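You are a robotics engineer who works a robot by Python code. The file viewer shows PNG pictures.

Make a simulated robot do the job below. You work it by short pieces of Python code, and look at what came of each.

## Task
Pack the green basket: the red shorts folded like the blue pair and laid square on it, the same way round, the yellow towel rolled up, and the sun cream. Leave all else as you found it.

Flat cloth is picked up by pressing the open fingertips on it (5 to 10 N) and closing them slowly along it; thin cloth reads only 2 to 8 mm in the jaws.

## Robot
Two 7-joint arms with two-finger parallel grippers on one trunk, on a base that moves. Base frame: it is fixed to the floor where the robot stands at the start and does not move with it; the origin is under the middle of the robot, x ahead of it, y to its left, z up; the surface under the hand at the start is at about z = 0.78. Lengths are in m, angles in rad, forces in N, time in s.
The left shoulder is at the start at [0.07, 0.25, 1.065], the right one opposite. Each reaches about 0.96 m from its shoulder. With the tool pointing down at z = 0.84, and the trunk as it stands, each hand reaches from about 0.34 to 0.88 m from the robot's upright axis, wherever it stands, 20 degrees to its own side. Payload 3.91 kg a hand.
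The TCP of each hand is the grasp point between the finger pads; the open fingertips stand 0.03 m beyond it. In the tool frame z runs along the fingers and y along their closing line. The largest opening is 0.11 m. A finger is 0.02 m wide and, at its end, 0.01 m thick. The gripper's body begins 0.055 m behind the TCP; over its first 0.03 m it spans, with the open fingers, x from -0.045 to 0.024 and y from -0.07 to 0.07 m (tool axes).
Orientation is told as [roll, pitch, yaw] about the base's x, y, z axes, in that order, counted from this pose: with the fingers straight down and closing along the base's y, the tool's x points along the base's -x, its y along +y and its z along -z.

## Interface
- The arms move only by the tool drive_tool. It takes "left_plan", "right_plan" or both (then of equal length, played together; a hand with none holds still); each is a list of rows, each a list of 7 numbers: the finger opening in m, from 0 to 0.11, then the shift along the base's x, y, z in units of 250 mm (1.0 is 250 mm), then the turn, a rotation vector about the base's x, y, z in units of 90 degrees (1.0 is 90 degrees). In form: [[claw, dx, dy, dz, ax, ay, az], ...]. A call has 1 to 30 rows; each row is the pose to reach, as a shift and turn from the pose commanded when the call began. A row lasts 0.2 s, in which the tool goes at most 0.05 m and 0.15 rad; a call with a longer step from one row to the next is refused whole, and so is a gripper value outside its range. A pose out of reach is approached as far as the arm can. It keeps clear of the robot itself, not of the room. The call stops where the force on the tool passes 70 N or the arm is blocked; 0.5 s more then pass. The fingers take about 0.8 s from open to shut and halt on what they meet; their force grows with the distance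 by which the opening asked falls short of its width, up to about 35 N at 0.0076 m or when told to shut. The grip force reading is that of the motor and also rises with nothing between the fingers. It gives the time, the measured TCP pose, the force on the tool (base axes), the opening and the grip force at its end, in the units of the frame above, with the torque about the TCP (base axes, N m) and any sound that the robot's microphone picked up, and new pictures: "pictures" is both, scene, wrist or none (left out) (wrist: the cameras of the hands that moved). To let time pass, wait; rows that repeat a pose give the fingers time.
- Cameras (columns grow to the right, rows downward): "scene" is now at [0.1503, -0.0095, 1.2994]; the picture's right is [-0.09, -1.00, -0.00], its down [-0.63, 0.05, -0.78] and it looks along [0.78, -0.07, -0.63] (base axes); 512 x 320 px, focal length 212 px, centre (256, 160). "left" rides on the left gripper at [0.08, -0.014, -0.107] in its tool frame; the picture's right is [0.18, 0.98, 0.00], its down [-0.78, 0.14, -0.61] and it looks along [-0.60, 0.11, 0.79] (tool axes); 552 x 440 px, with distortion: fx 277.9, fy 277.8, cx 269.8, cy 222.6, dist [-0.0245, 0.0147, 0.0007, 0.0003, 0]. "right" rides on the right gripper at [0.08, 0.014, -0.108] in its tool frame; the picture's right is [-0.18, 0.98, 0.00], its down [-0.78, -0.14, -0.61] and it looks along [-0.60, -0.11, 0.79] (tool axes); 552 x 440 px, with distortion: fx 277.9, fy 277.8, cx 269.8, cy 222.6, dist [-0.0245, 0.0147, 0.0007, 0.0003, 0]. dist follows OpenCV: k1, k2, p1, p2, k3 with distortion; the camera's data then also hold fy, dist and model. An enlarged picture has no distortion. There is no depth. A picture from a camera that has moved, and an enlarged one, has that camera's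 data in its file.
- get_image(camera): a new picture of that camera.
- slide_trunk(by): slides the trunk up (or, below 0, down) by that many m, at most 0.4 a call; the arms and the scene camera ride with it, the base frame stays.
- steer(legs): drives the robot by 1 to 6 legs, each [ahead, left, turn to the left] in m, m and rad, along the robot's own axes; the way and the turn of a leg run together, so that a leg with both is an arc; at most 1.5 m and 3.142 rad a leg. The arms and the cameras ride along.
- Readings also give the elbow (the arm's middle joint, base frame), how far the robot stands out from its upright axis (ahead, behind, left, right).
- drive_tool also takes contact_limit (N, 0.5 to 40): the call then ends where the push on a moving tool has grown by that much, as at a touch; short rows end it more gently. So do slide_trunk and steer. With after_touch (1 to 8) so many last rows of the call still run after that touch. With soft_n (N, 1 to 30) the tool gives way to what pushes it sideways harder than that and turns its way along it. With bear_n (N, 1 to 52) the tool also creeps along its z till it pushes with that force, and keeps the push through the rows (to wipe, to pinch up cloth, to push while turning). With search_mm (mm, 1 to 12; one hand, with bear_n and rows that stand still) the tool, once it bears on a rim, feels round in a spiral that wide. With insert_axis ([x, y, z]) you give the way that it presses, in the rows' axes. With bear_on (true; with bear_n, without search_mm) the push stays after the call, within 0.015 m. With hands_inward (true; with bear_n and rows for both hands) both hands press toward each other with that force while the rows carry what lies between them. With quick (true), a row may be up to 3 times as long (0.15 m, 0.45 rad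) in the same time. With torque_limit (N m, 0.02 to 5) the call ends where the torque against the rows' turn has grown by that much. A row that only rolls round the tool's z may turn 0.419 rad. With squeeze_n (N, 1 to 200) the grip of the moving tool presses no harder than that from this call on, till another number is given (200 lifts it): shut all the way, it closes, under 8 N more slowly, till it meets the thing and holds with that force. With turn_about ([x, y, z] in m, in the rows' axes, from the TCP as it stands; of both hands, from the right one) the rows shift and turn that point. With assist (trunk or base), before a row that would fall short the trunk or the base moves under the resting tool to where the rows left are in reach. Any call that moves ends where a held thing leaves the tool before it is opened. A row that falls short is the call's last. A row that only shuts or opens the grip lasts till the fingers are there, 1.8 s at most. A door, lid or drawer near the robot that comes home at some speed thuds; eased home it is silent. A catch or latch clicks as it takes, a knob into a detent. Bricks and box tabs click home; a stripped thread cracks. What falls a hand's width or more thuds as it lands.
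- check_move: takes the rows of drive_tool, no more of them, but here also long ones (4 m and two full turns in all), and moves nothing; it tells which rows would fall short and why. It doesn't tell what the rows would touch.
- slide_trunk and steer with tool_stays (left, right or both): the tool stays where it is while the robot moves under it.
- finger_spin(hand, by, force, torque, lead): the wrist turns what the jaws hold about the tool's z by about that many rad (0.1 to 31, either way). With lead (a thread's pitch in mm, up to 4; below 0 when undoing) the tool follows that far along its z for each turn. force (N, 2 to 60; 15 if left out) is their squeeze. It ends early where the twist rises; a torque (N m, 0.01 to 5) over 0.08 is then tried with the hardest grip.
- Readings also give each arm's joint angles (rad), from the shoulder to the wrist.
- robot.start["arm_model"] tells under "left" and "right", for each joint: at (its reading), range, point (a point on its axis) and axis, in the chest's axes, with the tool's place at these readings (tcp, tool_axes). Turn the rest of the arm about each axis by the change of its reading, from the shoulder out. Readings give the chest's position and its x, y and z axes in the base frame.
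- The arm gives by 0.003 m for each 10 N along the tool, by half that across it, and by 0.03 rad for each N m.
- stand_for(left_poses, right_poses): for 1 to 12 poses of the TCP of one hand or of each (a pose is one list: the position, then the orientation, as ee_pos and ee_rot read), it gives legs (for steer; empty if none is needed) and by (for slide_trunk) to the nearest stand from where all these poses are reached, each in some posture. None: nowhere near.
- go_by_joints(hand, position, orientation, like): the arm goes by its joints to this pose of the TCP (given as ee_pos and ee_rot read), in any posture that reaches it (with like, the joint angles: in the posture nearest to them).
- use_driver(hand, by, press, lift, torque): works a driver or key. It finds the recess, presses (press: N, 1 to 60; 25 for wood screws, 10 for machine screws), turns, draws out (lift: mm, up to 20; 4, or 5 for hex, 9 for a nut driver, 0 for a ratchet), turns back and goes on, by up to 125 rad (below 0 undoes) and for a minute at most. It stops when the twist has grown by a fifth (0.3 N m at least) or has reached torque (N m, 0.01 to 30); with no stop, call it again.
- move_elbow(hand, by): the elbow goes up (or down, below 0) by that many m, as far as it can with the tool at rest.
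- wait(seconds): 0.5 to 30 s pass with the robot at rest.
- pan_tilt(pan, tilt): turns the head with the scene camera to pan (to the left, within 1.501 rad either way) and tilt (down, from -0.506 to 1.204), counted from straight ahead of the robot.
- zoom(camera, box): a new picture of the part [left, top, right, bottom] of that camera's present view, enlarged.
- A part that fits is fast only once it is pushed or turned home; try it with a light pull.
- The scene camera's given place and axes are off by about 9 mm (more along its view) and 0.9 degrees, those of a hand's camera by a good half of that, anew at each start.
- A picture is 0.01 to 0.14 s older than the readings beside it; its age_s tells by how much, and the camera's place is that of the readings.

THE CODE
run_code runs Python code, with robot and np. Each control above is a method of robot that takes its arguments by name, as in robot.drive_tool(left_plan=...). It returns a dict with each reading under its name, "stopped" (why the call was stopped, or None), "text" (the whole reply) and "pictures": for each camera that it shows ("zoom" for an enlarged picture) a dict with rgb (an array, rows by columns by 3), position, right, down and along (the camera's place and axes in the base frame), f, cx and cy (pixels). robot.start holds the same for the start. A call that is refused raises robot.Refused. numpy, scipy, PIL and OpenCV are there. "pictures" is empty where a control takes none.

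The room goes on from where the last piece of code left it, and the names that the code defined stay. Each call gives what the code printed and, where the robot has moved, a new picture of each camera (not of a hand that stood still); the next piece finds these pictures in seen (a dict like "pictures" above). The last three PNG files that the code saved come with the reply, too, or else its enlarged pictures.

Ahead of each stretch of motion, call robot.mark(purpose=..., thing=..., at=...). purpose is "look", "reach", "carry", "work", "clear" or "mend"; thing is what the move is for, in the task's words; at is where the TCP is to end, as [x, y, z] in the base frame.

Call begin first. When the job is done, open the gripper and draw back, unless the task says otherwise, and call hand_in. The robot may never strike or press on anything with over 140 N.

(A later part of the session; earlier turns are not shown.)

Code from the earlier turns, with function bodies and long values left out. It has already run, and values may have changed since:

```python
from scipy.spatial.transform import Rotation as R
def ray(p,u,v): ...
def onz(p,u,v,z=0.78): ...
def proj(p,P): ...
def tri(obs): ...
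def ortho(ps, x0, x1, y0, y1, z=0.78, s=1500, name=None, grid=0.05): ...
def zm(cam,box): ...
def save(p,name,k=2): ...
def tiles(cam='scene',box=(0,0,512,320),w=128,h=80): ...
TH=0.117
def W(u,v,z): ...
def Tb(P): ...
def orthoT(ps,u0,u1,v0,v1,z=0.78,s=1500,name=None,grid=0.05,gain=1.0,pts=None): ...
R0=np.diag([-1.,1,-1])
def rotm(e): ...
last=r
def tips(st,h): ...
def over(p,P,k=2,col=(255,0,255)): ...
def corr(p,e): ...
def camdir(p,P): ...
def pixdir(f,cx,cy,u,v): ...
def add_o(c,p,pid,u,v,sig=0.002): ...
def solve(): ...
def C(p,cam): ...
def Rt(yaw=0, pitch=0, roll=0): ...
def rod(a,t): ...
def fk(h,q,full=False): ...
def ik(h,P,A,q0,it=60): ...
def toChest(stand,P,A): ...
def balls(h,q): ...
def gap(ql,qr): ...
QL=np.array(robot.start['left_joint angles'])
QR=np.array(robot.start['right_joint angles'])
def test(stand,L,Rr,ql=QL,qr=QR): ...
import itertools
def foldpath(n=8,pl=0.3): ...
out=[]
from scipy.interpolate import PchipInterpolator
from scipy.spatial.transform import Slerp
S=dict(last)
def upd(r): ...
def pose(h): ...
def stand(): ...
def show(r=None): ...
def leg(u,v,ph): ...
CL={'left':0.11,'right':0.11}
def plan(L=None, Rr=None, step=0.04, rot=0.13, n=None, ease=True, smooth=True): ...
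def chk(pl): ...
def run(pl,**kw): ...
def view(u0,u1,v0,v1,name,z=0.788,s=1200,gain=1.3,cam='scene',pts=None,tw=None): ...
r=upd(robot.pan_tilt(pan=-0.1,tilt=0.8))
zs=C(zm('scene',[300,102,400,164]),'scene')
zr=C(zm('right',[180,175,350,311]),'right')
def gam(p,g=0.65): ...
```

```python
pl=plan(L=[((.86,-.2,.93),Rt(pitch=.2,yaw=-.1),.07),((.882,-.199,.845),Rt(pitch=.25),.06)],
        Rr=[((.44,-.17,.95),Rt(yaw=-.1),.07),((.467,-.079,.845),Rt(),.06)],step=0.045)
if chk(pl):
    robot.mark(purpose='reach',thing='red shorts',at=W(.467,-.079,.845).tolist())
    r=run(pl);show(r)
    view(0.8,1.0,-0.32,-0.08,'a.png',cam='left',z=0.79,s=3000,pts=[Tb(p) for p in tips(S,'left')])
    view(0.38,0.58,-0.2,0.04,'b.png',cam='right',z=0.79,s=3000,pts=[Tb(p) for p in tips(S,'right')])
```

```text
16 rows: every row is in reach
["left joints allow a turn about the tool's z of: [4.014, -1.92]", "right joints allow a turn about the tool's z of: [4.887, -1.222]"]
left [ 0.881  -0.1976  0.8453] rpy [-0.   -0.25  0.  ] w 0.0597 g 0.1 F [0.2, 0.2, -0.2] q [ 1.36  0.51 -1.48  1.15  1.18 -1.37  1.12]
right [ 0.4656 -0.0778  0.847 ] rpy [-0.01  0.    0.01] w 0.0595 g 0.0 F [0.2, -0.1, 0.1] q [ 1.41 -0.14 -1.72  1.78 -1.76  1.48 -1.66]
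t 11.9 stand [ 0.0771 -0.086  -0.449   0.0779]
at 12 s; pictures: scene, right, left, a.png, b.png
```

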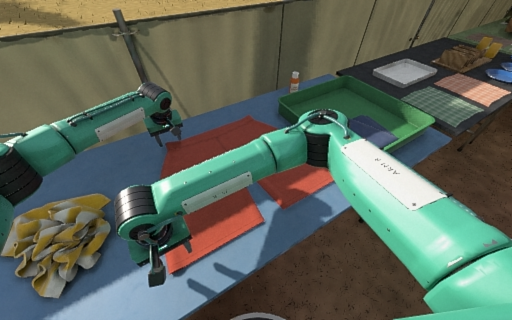

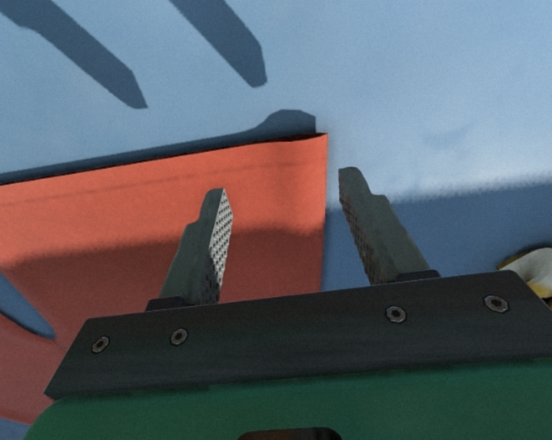

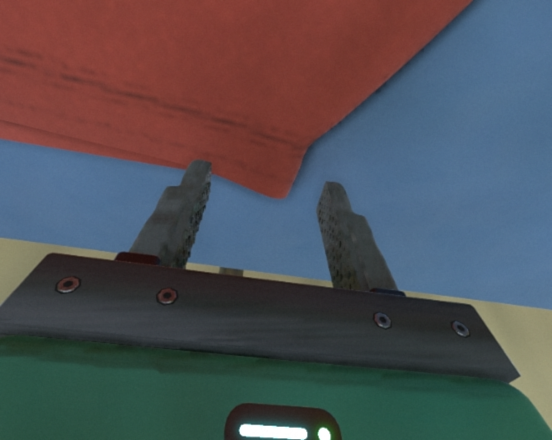

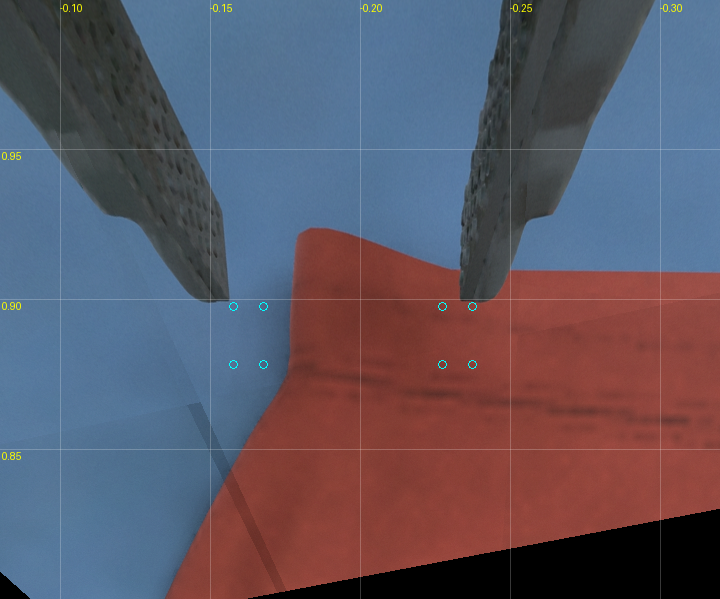

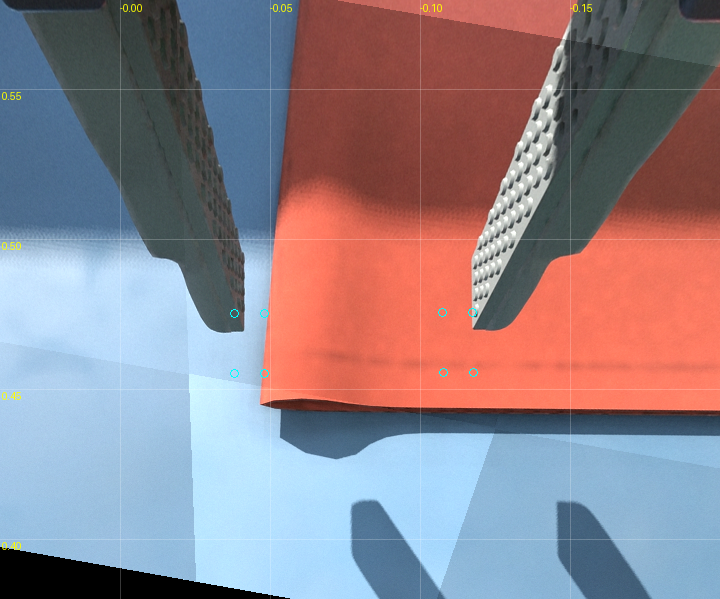

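```python
show()
robot.mark(purpose='reach',thing='red shorts',at=W(.468,-.072,.812).tolist())
r=run(plan(L=[((.879,-.198,.823),Rt(pitch=.25),.06)],Rr=[((.468,-.072,.822),Rt(),.06)],n=2))
r=run({'left_plan':[[.06,0,0,0,0,0,0]]*6,'right_plan':[[.06,0,0,0,0,0,0]]*6},bear_n=7);show(r)
```

```text
left [ 0.881  -0.1976  0.8453] rpy [-0.   -0.25  0.  ] w 0.0597 g 0.1 F [0.2, 0.2, -0.2] q [ 1.36  0.51 -1.48  1.15  1.18 -1.37  1.12]
right [ 0.4656 -0.0778  0.847 ] rpy [-0.01  0.    0.01] w 0.0595 g 0.0 F [0.2, -0.1, 0.1] q [ 1.41 -0.14 -1.72  1.78 -1.76  1.48 -1.66]
t 11.9 stand [ 0.0771 -0.086  -0.449   0.0779]
["left joints allow a turn about the tool's z of: [4.014, -1.92]", "right joints allow a turn about the tool's z of: [4.887, -1.222]"]
left [ 0.8822 -0.1986  0.8107] rpy [-0.   -0.26  0.  ] w 0.0595 g 0.1 F [-2.1, 1.0, 5.8] q [ 1.31  0.49 -1.48  1.11  1.15 -1.31  1.11]
right [ 0.4679 -0.0715  0.8126] rpy [-0. -0. -0.] w 0.0595 g 0.1 F [0.7, 0.3, 6.9] q [ 1.36 -0.15 -1.78  1.74 -1.81  1.44 -1.66]
t 14.1 stand [ 0.0771 -0.086  -0.449   0.0782]
at 14 s; pictures: scene, right, left
```

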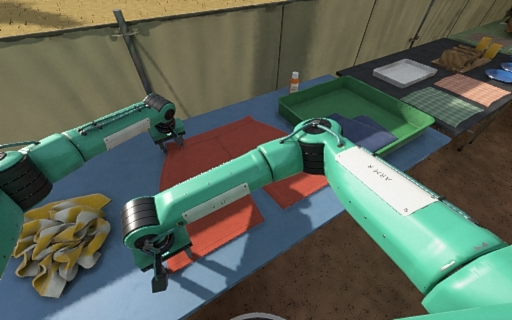

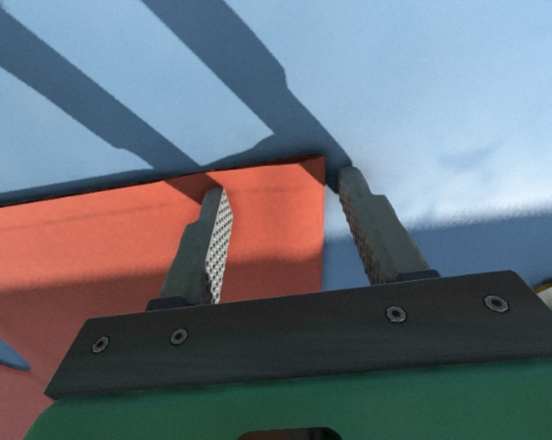

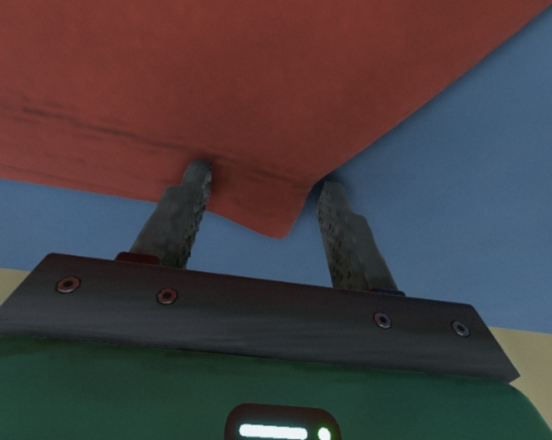

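```python
def pinch(d,bear=7,n=8,hold=2):
    pl={}
    for h,(du,dv) in d.items():
        sh=W(du,dv,0)/0.25;c0=CL[h]
        pl[h+'_plan']=[[float(c0*(1-t)),*map(float,sh*t),0,0,0] for t in list(np.arange(1,n+1)/n)+[1]*hold]
    return run(pl,bear_n=bear)
robot.mark(purpose='reach',thing='red shorts',at=W(.468,-.084,.812).tolist())
r=pinch({'left':(0,-.012),'right':(0,-.012)});show(r)
def wz(name='a.png',hs=('left','right'),g=0.75):
    save(np.hstack([gam(zm(h,[170,80,380,290]),g) for h in hs]),name,1.3)
wz()
```

```text
["left joints allow a turn about the tool's z of: [4.014, -1.92]", "right joints allow a turn about the tool's z of: [4.887, -1.222]"]
left [ 0.8823 -0.2099  0.8107] rpy [-0.   -0.26  0.  ] w 0.0075 g 6.8 F [-1.0, 2.3, 6.3] q [ 1.31  0.46 -1.48  1.07  1.14 -1.32  1.11]
right [ 0.4683 -0.0834  0.8129] rpy [0. 0. 0.] w 0.0088 g 13.9 F [0.3, 1.1, 6.8] q [ 1.36 -0.12 -1.78  1.76 -1.81  1.43 -1.68]
t 16.3 stand [ 0.0771 -0.086  -0.449   0.0779]
at 16 s; pictures: scene, right, left, a.png
```

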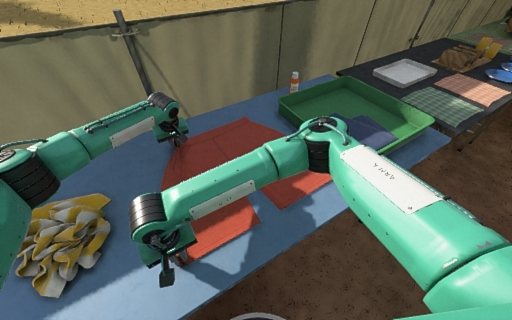

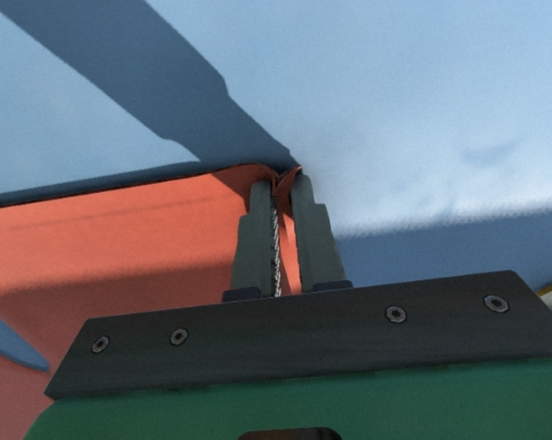

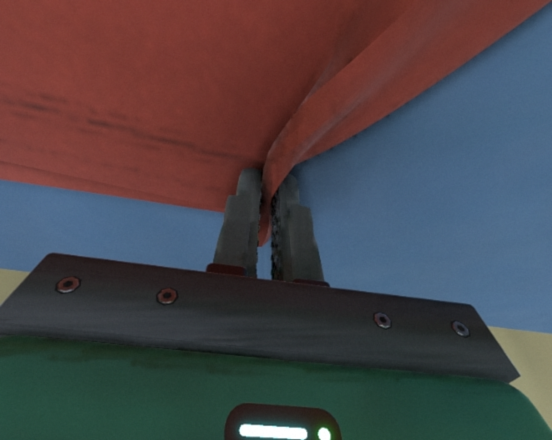

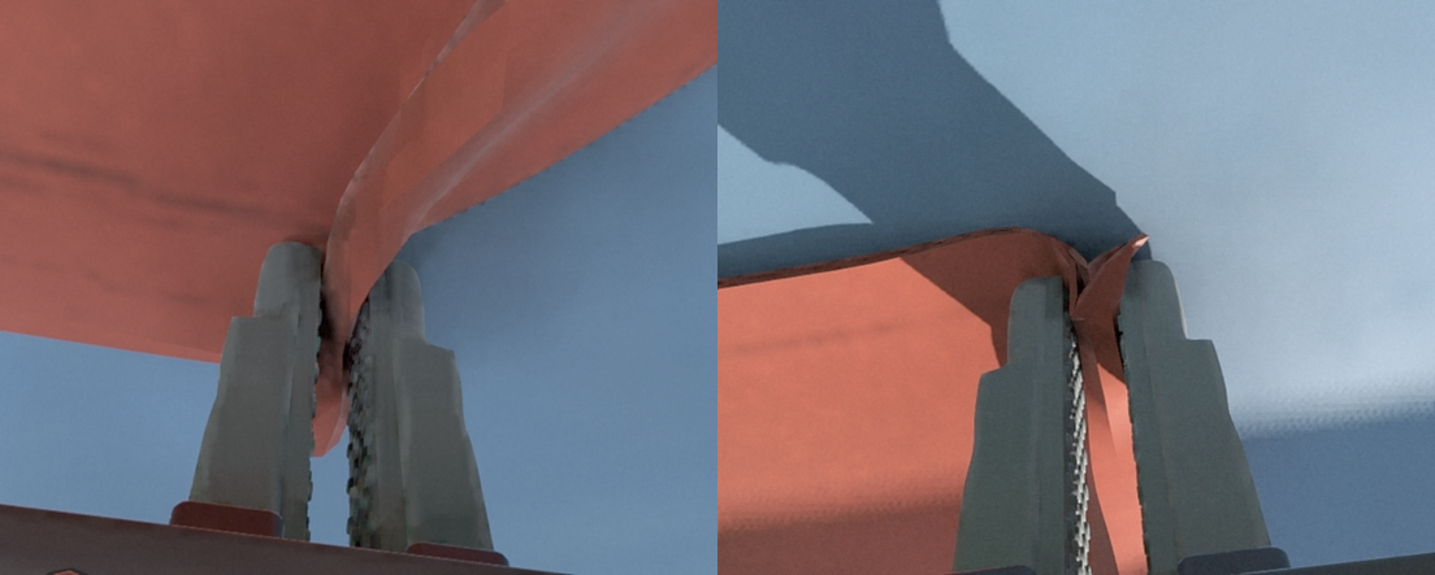

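```python
pl=plan(L=[((.881,-.214,.835),None,0),((.88,-.232,.865),None,0),((.879,-.262,.885),None,0)],
        Rr=[((.468,-.095,.86),None,0),((.468,-.15,.935),None,0),((.468,-.25,.985),None,0)],step=0.03)
if chk(pl):
    robot.mark(purpose='work',thing='red shorts',at=W(.468,-.25,.985).tolist())
    r=run(pl);show(r)
    save(zm('scene',[110,70,370,290]),'a.png',2)
```

```text
10 rows: every row is in reach
["left joints allow a turn about the tool's z of: [4.014, -1.92]", "right joints allow a turn about the tool's z of: [4.887, -1.047]"]
left [ 0.8802 -0.2626  0.8814] rpy [ 0.   -0.26  0.  ] w 0.0073 g 5.5 F [-0.5, 0.3, -0.3] q [ 1.4   0.36 -1.44  1.01  1.16 -1.43  1.11]
right [ 0.4679 -0.2513  0.9822] rpy [ 0.  0. -0.] w 0.0085 g 12.6 F [0.2, 0.0, -0.2] q [ 1.6   0.3  -1.51  2.02 -1.52  1.62 -1.87]
t 19.4 stand [ 0.0771 -0.086  -0.449   0.0777]
at 20 s; pictures: scene, right, left, a.png
```

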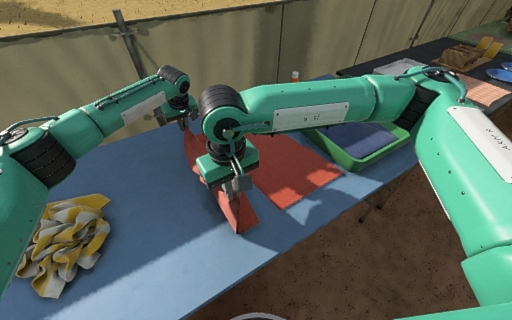

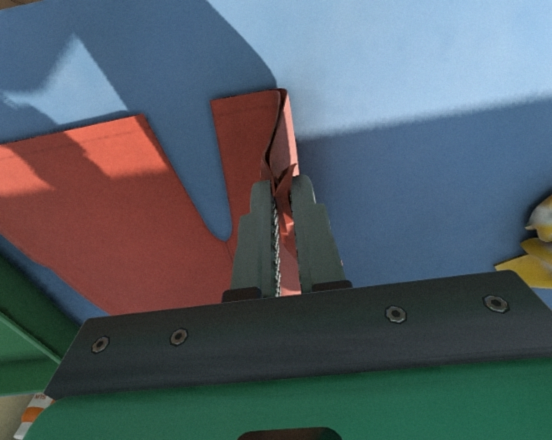

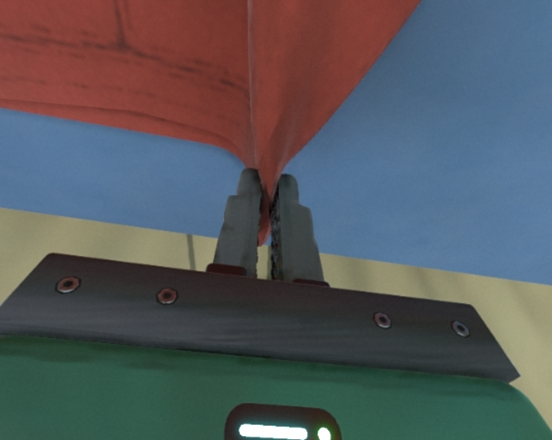

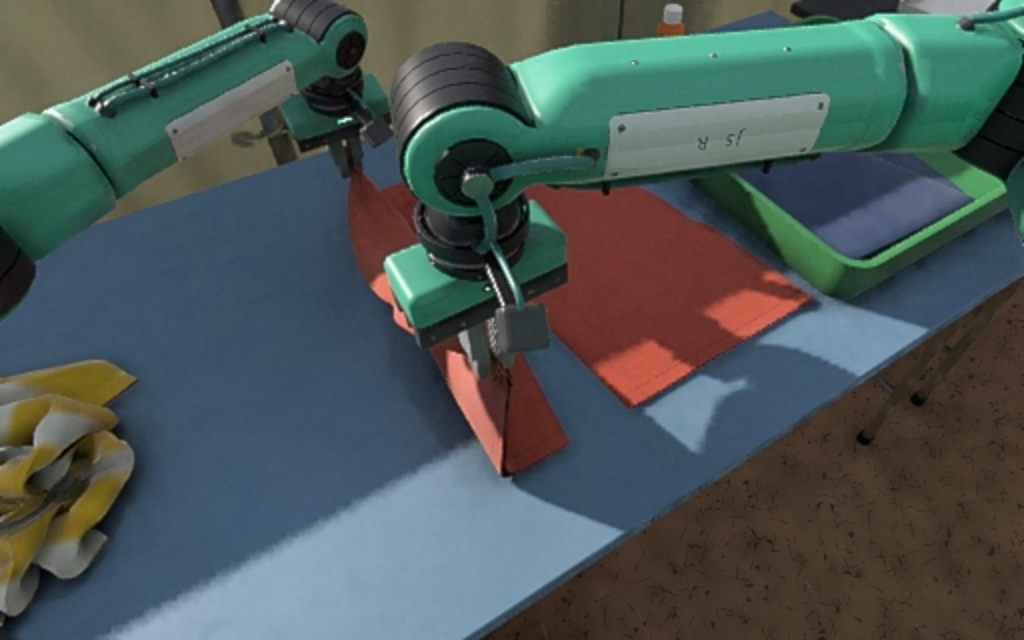

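```python
st=stand();B=st+[0,-.18,0,0]
for s_,a,b in[(st,(.878,-.28,.9),(.472,-.285,1.047)),(B,(.88,-.51,.825),(.468,-.63,.83))]:
    print(test(s_,(W(*a),Rt(pitch=.25)),(W(*b),Rt()),np.array(S['left_joint angles']),np.array(S['right_joint angles'])))
pl=plan(L=[((.877,-.278,.9),None,0)],Rr=[((.472,-.282,1.047),None,0)],step=0.03)
if chk(pl):
    robot.mark(purpose='work',thing='red shorts',at=W(.472,-.462,1.047).tolist())
    r=run(pl)
    r=upd(robot.steer(legs=[leg(B[0],B[1],B[2])]));show(r)
    save(zm('scene',[110,70,370,290]),'a.png',2)
```

```text
(np.float64(1.732289016118746e-05), np.float64(8.03569578112068e-05), np.float64(0.20204248738144817), array([ 1.4231,  0.3208, -1.4269,  0.9732,  1.1793, -1.4604,  1.1032]), array([ 1.6857,  0.3695, -1.4228,  1.996 , -1.3901,  1.6965, -1.9443]))
(np.float64(6.572369528861331e-05), np.float64(2.6001136551712404e-06), np.float64(0.24039036390845117), array([ 1.3486,  0.13  , -1.4515,  0.6799,  1.1475, -1.3272,  1.036 ]), array([ 1.3871,  0.7259, -1.6757,  1.9624, -1.7828,  1.4159, -2.3305]))
4 rows: every row is in reach
left [ 0.8765 -0.4604  0.8995] rpy [ 0.   -0.25  0.  ] w 0.0073 g 5.6 F [-0.5, 0.5, -0.7] q [ 1.44  0.33 -1.45  0.99  1.19 -1.45  1.12]
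right [ 0.4717 -0.4633  1.0462] rpy [ 0.01  0.   -0.  ] w 0.0083 g 11.9 F [0.3, -0.6, -0.5] q [ 1.68  0.36 -1.42  2.   -1.4   1.7  -1.93]
t 23.8 stand [ 0.0763 -0.2684 -0.451   0.0777]
at 24 s; pictures: scene, right, left, a.png
```

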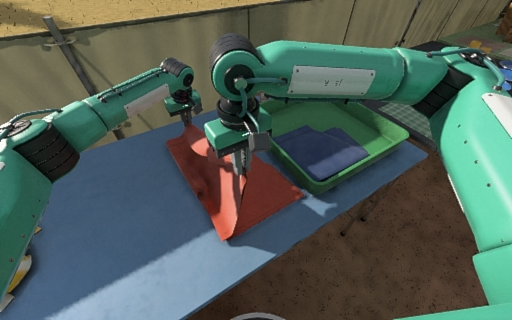

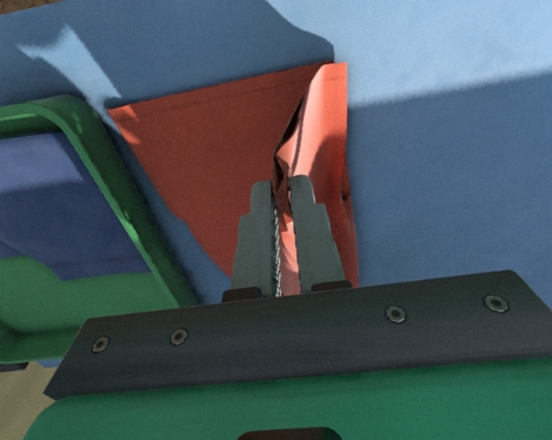

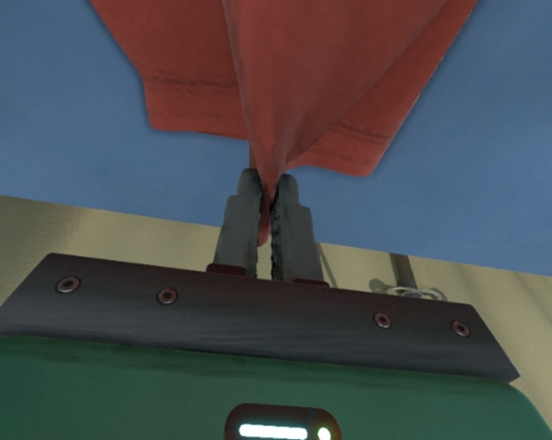

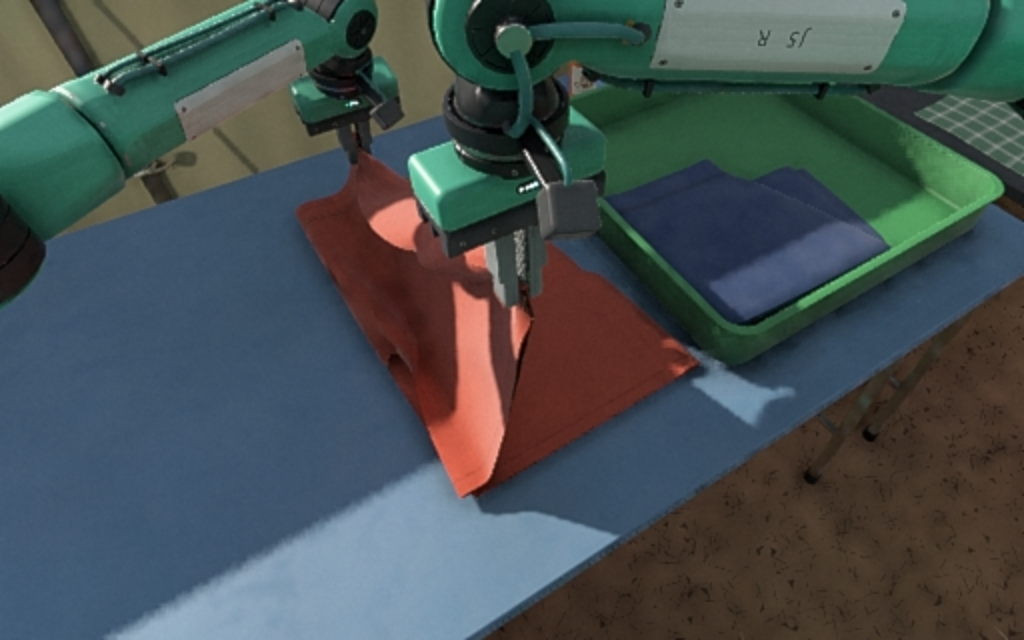

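```python
view(0.38,1.0,-0.8,-0.25,'a.png',z=0.79,s=1500)
view(0.38,0.8,-0.8,-0.25,'b.png',cam='right',z=0.79,s=1500)
view(0.75,1.0,-0.7,-0.25,'c.png',cam='left',z=0.79,s=2000);
```

```text
at 25 s; pictures: a.png, b.png, c.png
```

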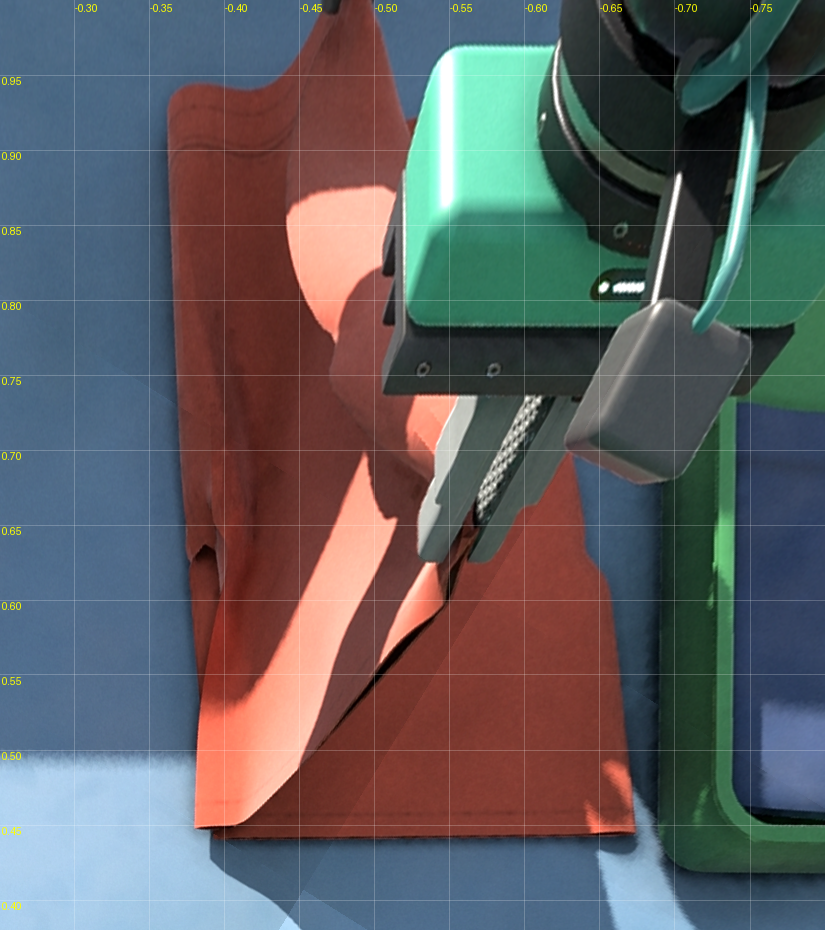

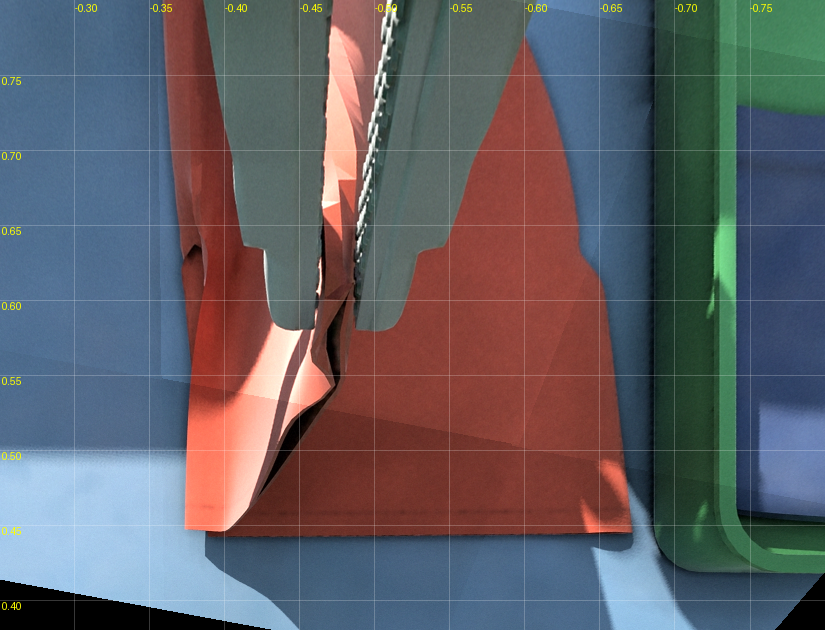

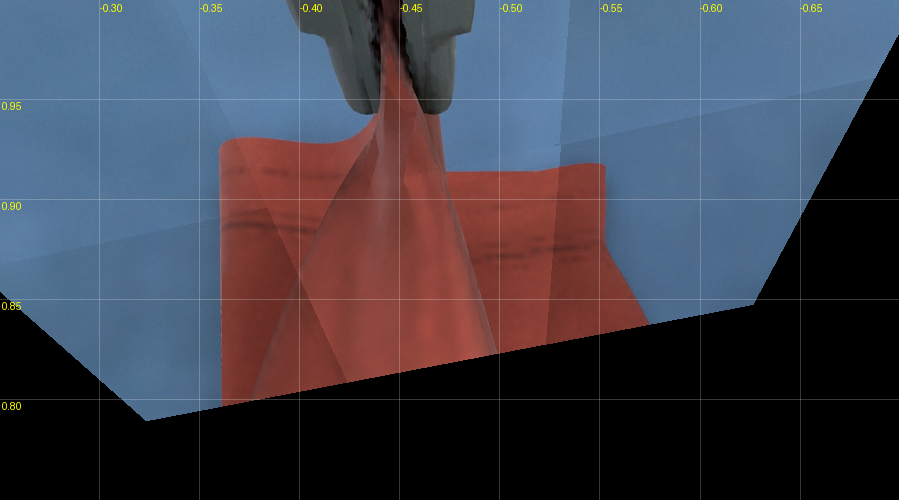

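```python
pl=plan(L=[((.878,-.472,.885),None,0),((.88,-.484,.86),None,0),((.881,-.49,.832),None,0)],
        Rr=[((.47,-.535,.995),None,0),((.469,-.592,.915),None,0),((.468,-.614,.835),None,0)],step=0.03)
if chk(pl):
    robot.mark(purpose='work',thing='red shorts',at=W(.468,-.614,.835).tolist())
    r=run(pl);show(r)
    save(zm('scene',[140,90,370,260]),'a.png',2)
    view(0.38,1.0,-0.8,-0.25,'b.png',z=0.795,s=1500)
```

```text
11 rows: every row is in reach
["left joints allow a turn about the tool's z of: [4.014, -1.92]", "right joints allow a turn about the tool's z of: [5.411, -0.698]"]
left [ 0.8812 -0.4888  0.8325] rpy [ 0.   -0.25  0.  ] w 0.0073 g 6.2 F [-0.6, -0.1, -0.1] q [ 1.35  0.21 -1.45  0.79  1.14 -1.34  1.07]
right [ 0.4674 -0.6132  0.8353] rpy [ 0.  0. -0.] w 0.0083 g 11.9 F [0.4, -0.2, 0.3] q [ 1.36  0.7  -1.63  1.98 -1.8   1.45 -2.29]
t 27.8 stand [ 0.0763 -0.2683 -0.451   0.0781]
at 28 s; pictures: scene, right, left, a.png, b.png
```

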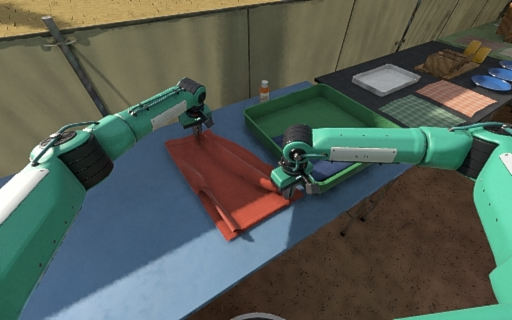

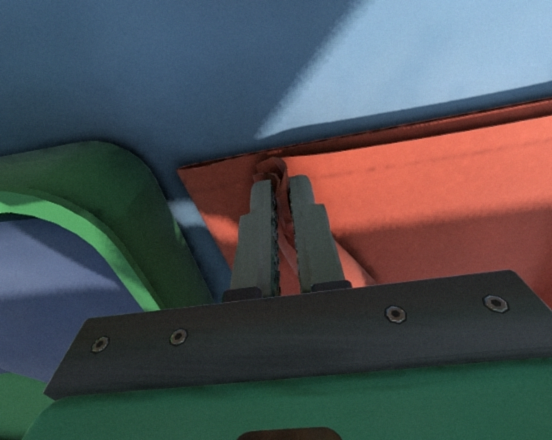

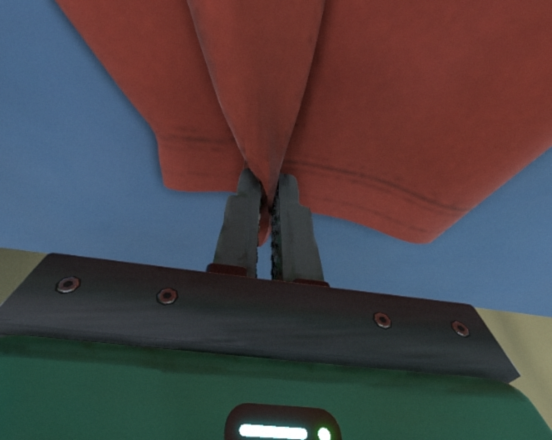

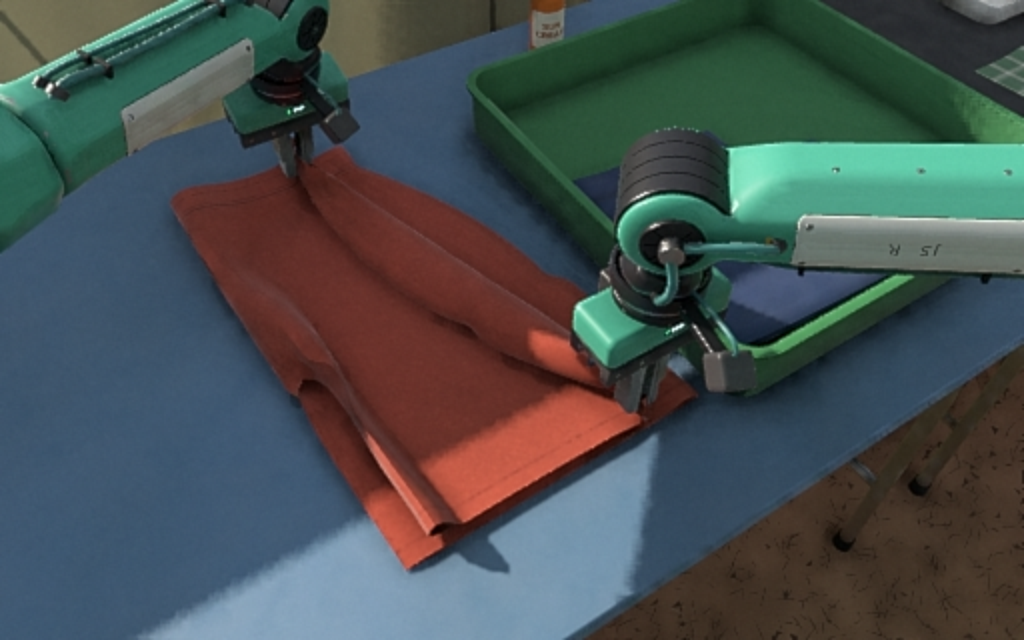

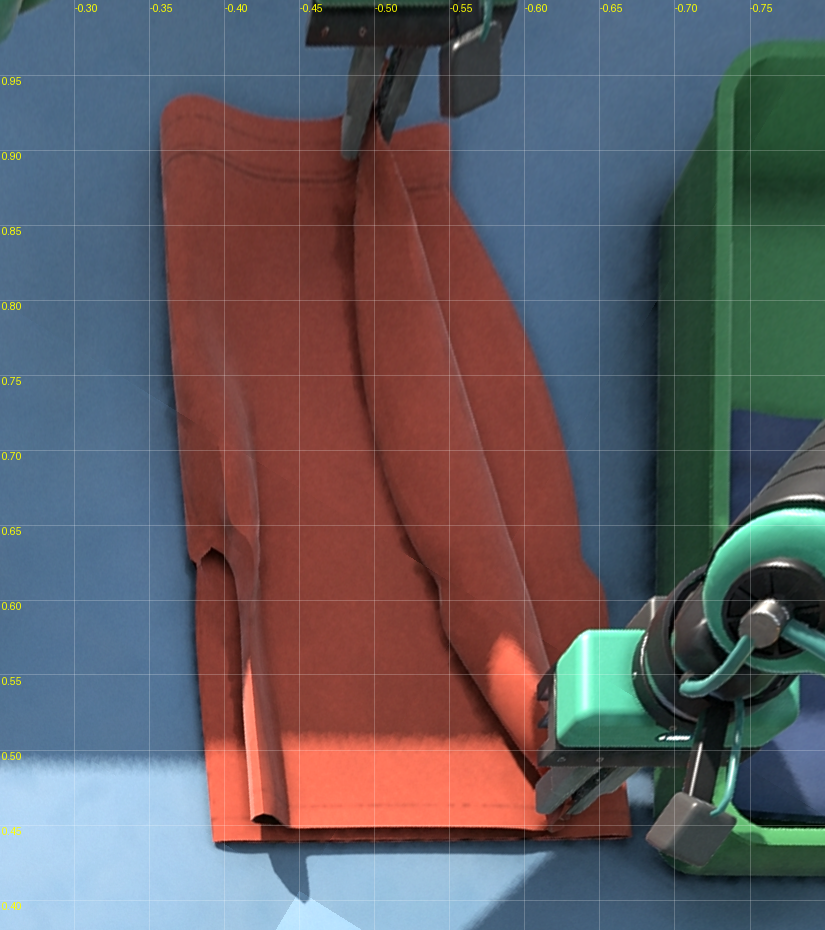

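```python
pl=plan(L=[((.881,-.49,.835),None,.03),((.881,-.49,.84),None,.07),((.86,-.47,.89),None,.07),((.80,-.42,.95),None,.07)],
        Rr=[((.468,-.614,.838),None,.03),((.468,-.612,.845),None,.07),((.46,-.62,.90),None,.07),((.43,-.63,.97),None,.07)],step=0.03)
for k in pl: pl[k]=[[0.025,0,0,0,0,0,0],[0.05,0,0,0,0,0,0],[0.07,0,0,0,0,0,0]]+[[0.07]+x[1:] for x in pl[k]]
if chk(pl):
    robot.mark(purpose='clear',thing='red shorts',at=W(.43,-.63,.97).tolist())
    r=run(pl);show(r)
    save(zm('scene',[140,90,370,260]),'a.png',2)
    view(0.38,1.0,-0.8,-0.25,'b.png',z=0.795,s=1500)
```

```text
11 rows: every row is in reach
["left joints allow a turn about the tool's z of: [4.363, -1.745]", "right joints allow a turn about the tool's z of: [5.236, -0.698]"]
left [ 0.7997 -0.4191  0.9501] rpy [-0.   -0.25  0.  ] w 0.0703 g 0.1 F [0.0, 0.4, -0.2] q [ 1.45  0.52 -1.41  1.42  1.2  -1.6   1.33]
right [ 0.4298 -0.6301  0.9699] rpy [ 0.01  0.   -0.  ] w 0.0703 g 0.1 F [0.3, -0.1, 0.3] q [ 1.54  0.82 -1.49  2.12 -1.56  1.63 -2.28]
t 35.7 stand [ 0.0763 -0.2682 -0.451   0.081 ]
at 36 s; pictures: scene, right, left, a.png, b.png
```

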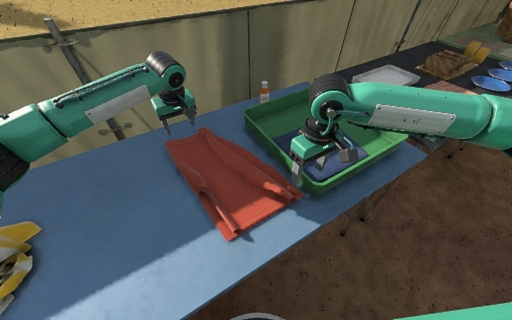

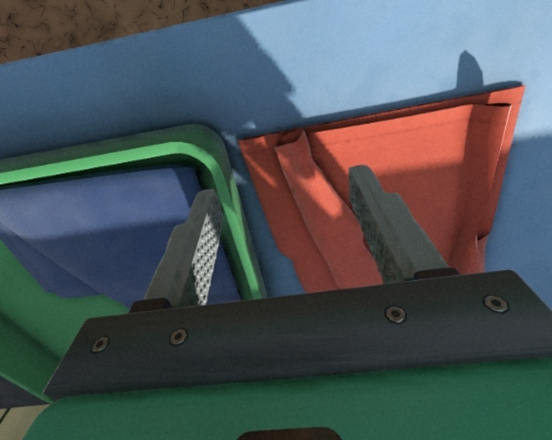

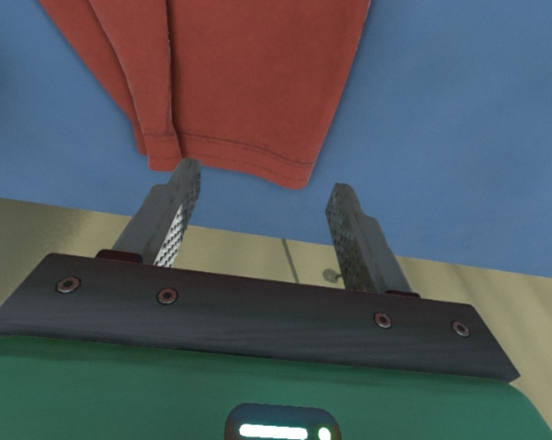

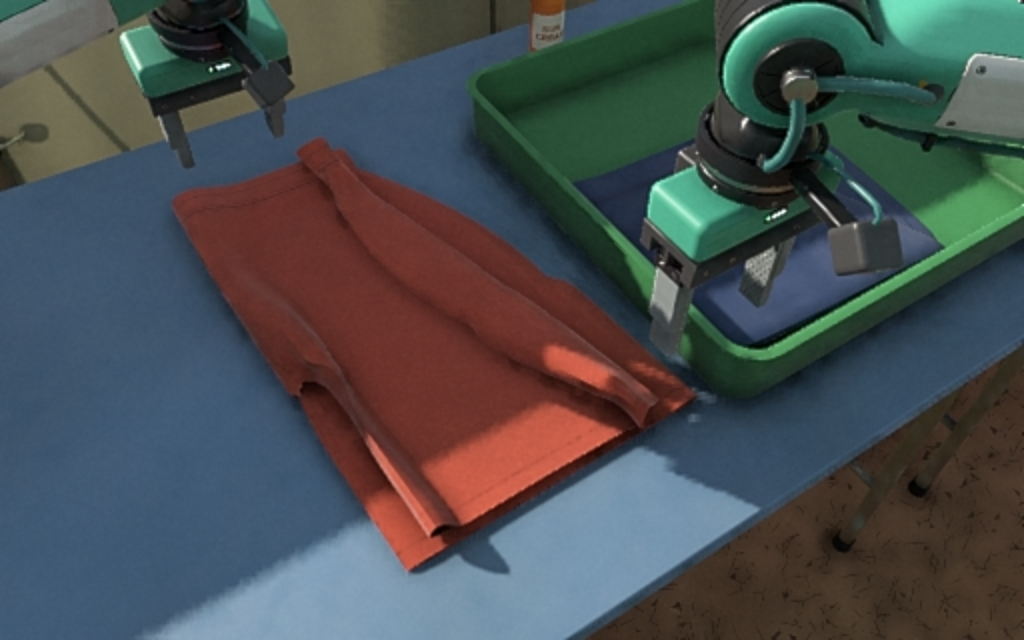

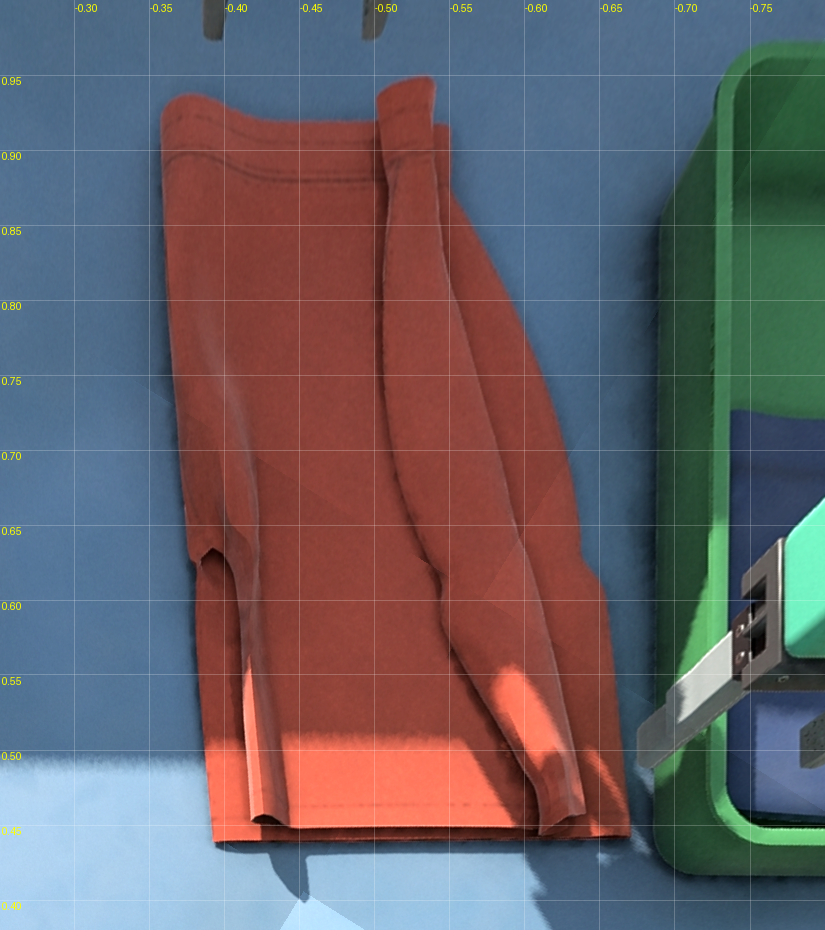

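```python
a=[gam(zm('scene',b)) for b in ([255,175,315,213],[205,205,265,243],[185,165,245,203],[180,120,240,158])]
save(np.vstack([np.hstack(a[:2]),np.hstack(a[2:])]),'a.png',1.4)
a=[gam(zm('right',b)) for b in ([235,110,365,214],[420,70,550,174],[270,190,400,294],[400,190,530,294])]
save(np.vstack([np.hstack(a[:2]),np.hstack(a[2:])]),'b.png',1.2)
save(gam(zm('left',[60,0,320,208])),'c.png',1.6)
```

```text
at 36 s; pictures: a.png, b.png, c.png
```

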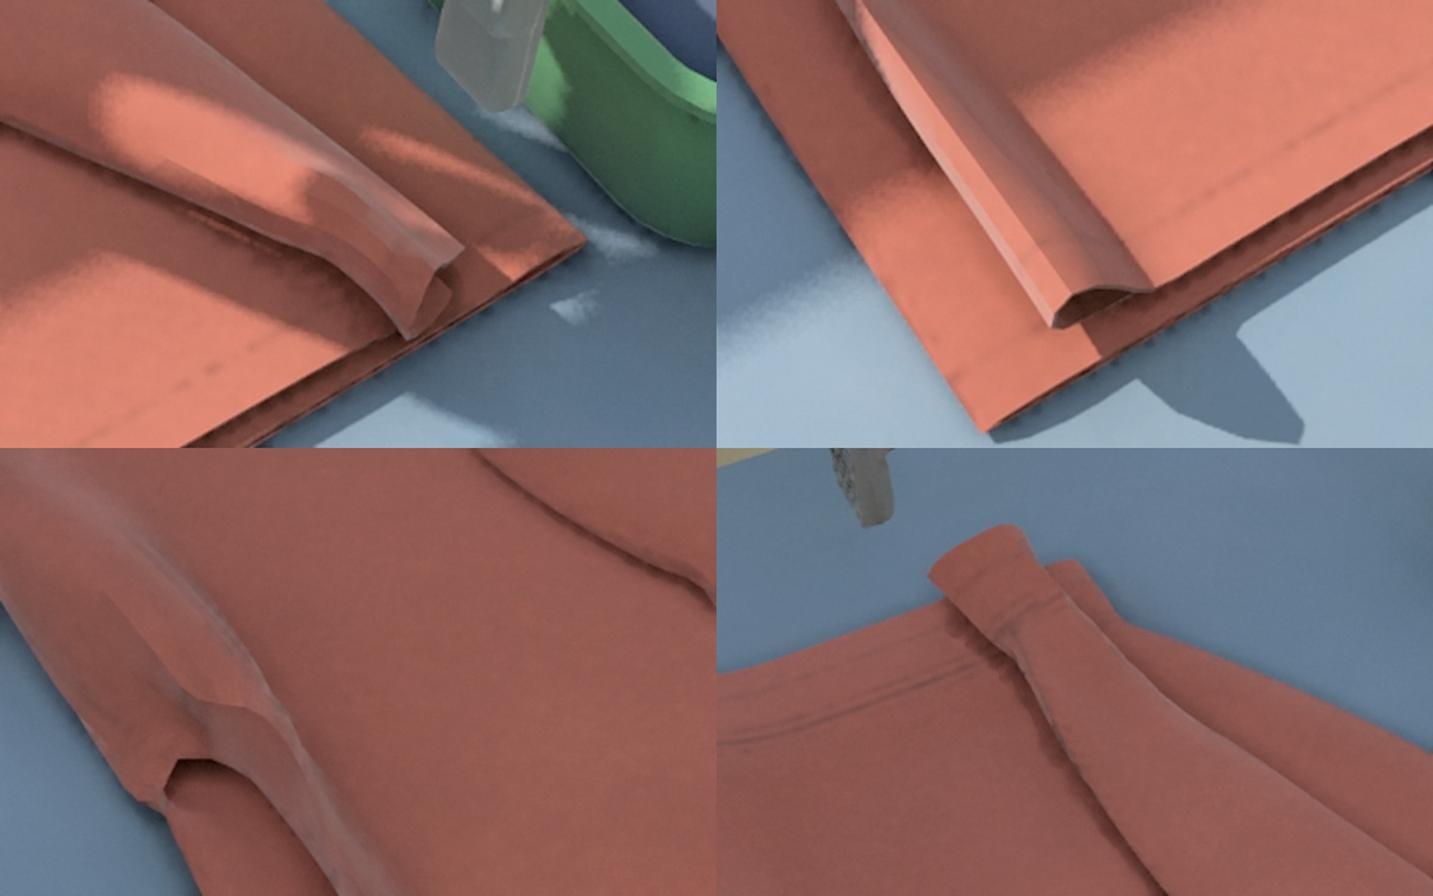

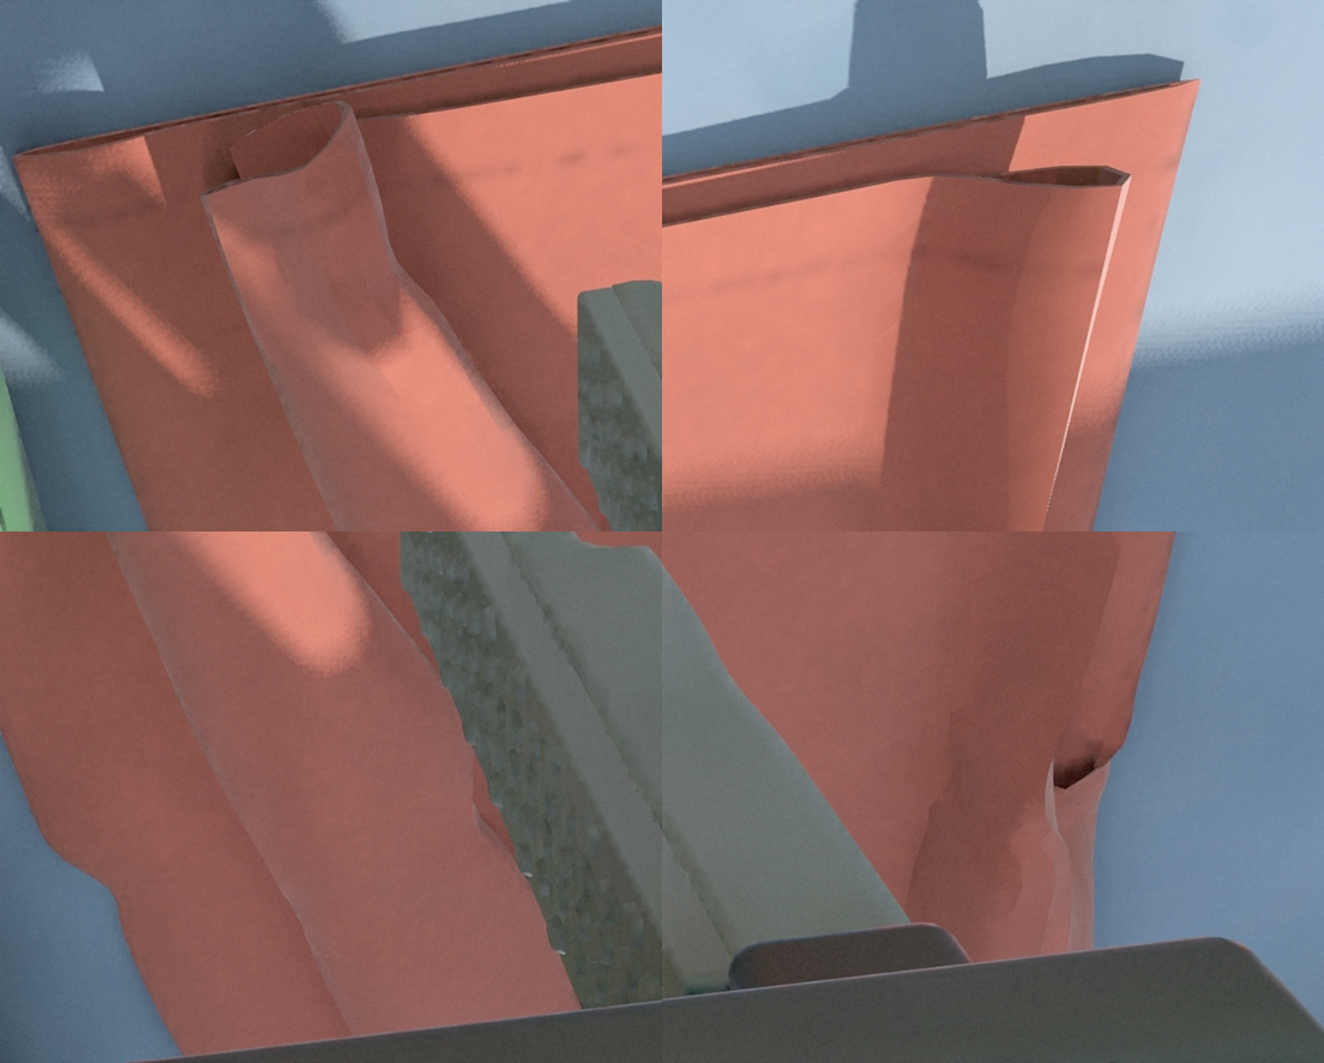

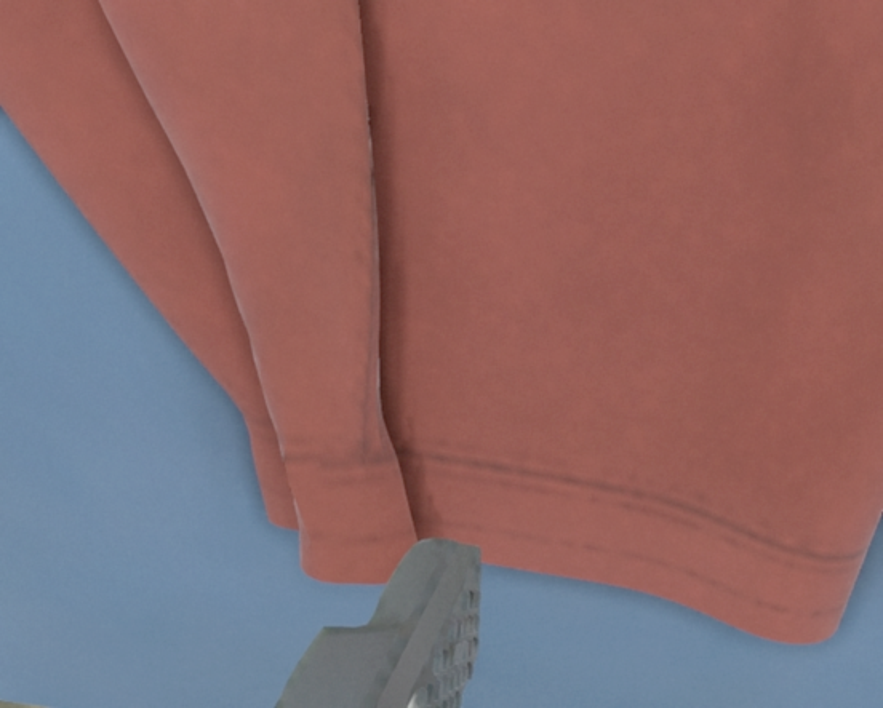

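```python
Yr=Rt(yaw=-1.31)
pl=plan(L=[((.72,-.27,.98),Rt(yaw=-.8,pitch=.1),.09),((.66,-.2,.97),Rt(yaw=-1.4),.09),((.65,-.19,.96),Rt(yaw=-1.57),.09)],
        Rr=[((.6,-.53,.95),Rt(yaw=-.8),.1),((.7,-.475,.875),Yr,.11),((.71,-.472,.826),Yr,.11)],step=0.045,rot=0.14)
if chk(pl):
    robot.mark(purpose='mend',thing='red shorts',at=W(.71,-.472,.826).tolist())
    r=run(pl);show(r)
    wz(hs=('right',))
```

```text
13 rows: every row is in reach
["left joints allow a turn about the tool's z of: [2.793, -3.142]", "right joints allow a turn about the tool's z of: [4.189, -1.745]"]
left [ 0.6506 -0.1905  0.9593] rpy [-0.    0.   -1.57] w 0.09 g 0.0 F [-0.2, 0.6, -0.1] q [ 1.42  1.14 -1.38  2.1   1.55 -1.66 -0.16]
right [ 0.7111 -0.4716  0.8264] rpy [-0.    0.   -1.31] w 0.11 g 0.0 F [0.0, 0.2, -0.3] q [ 1.39 -0.02 -1.62  1.02 -1.71  1.44 -1.22]
t 39.4 stand [ 0.0763 -0.2682 -0.451   0.0798]
at 39 s; pictures: scene, right, left, a.png
```

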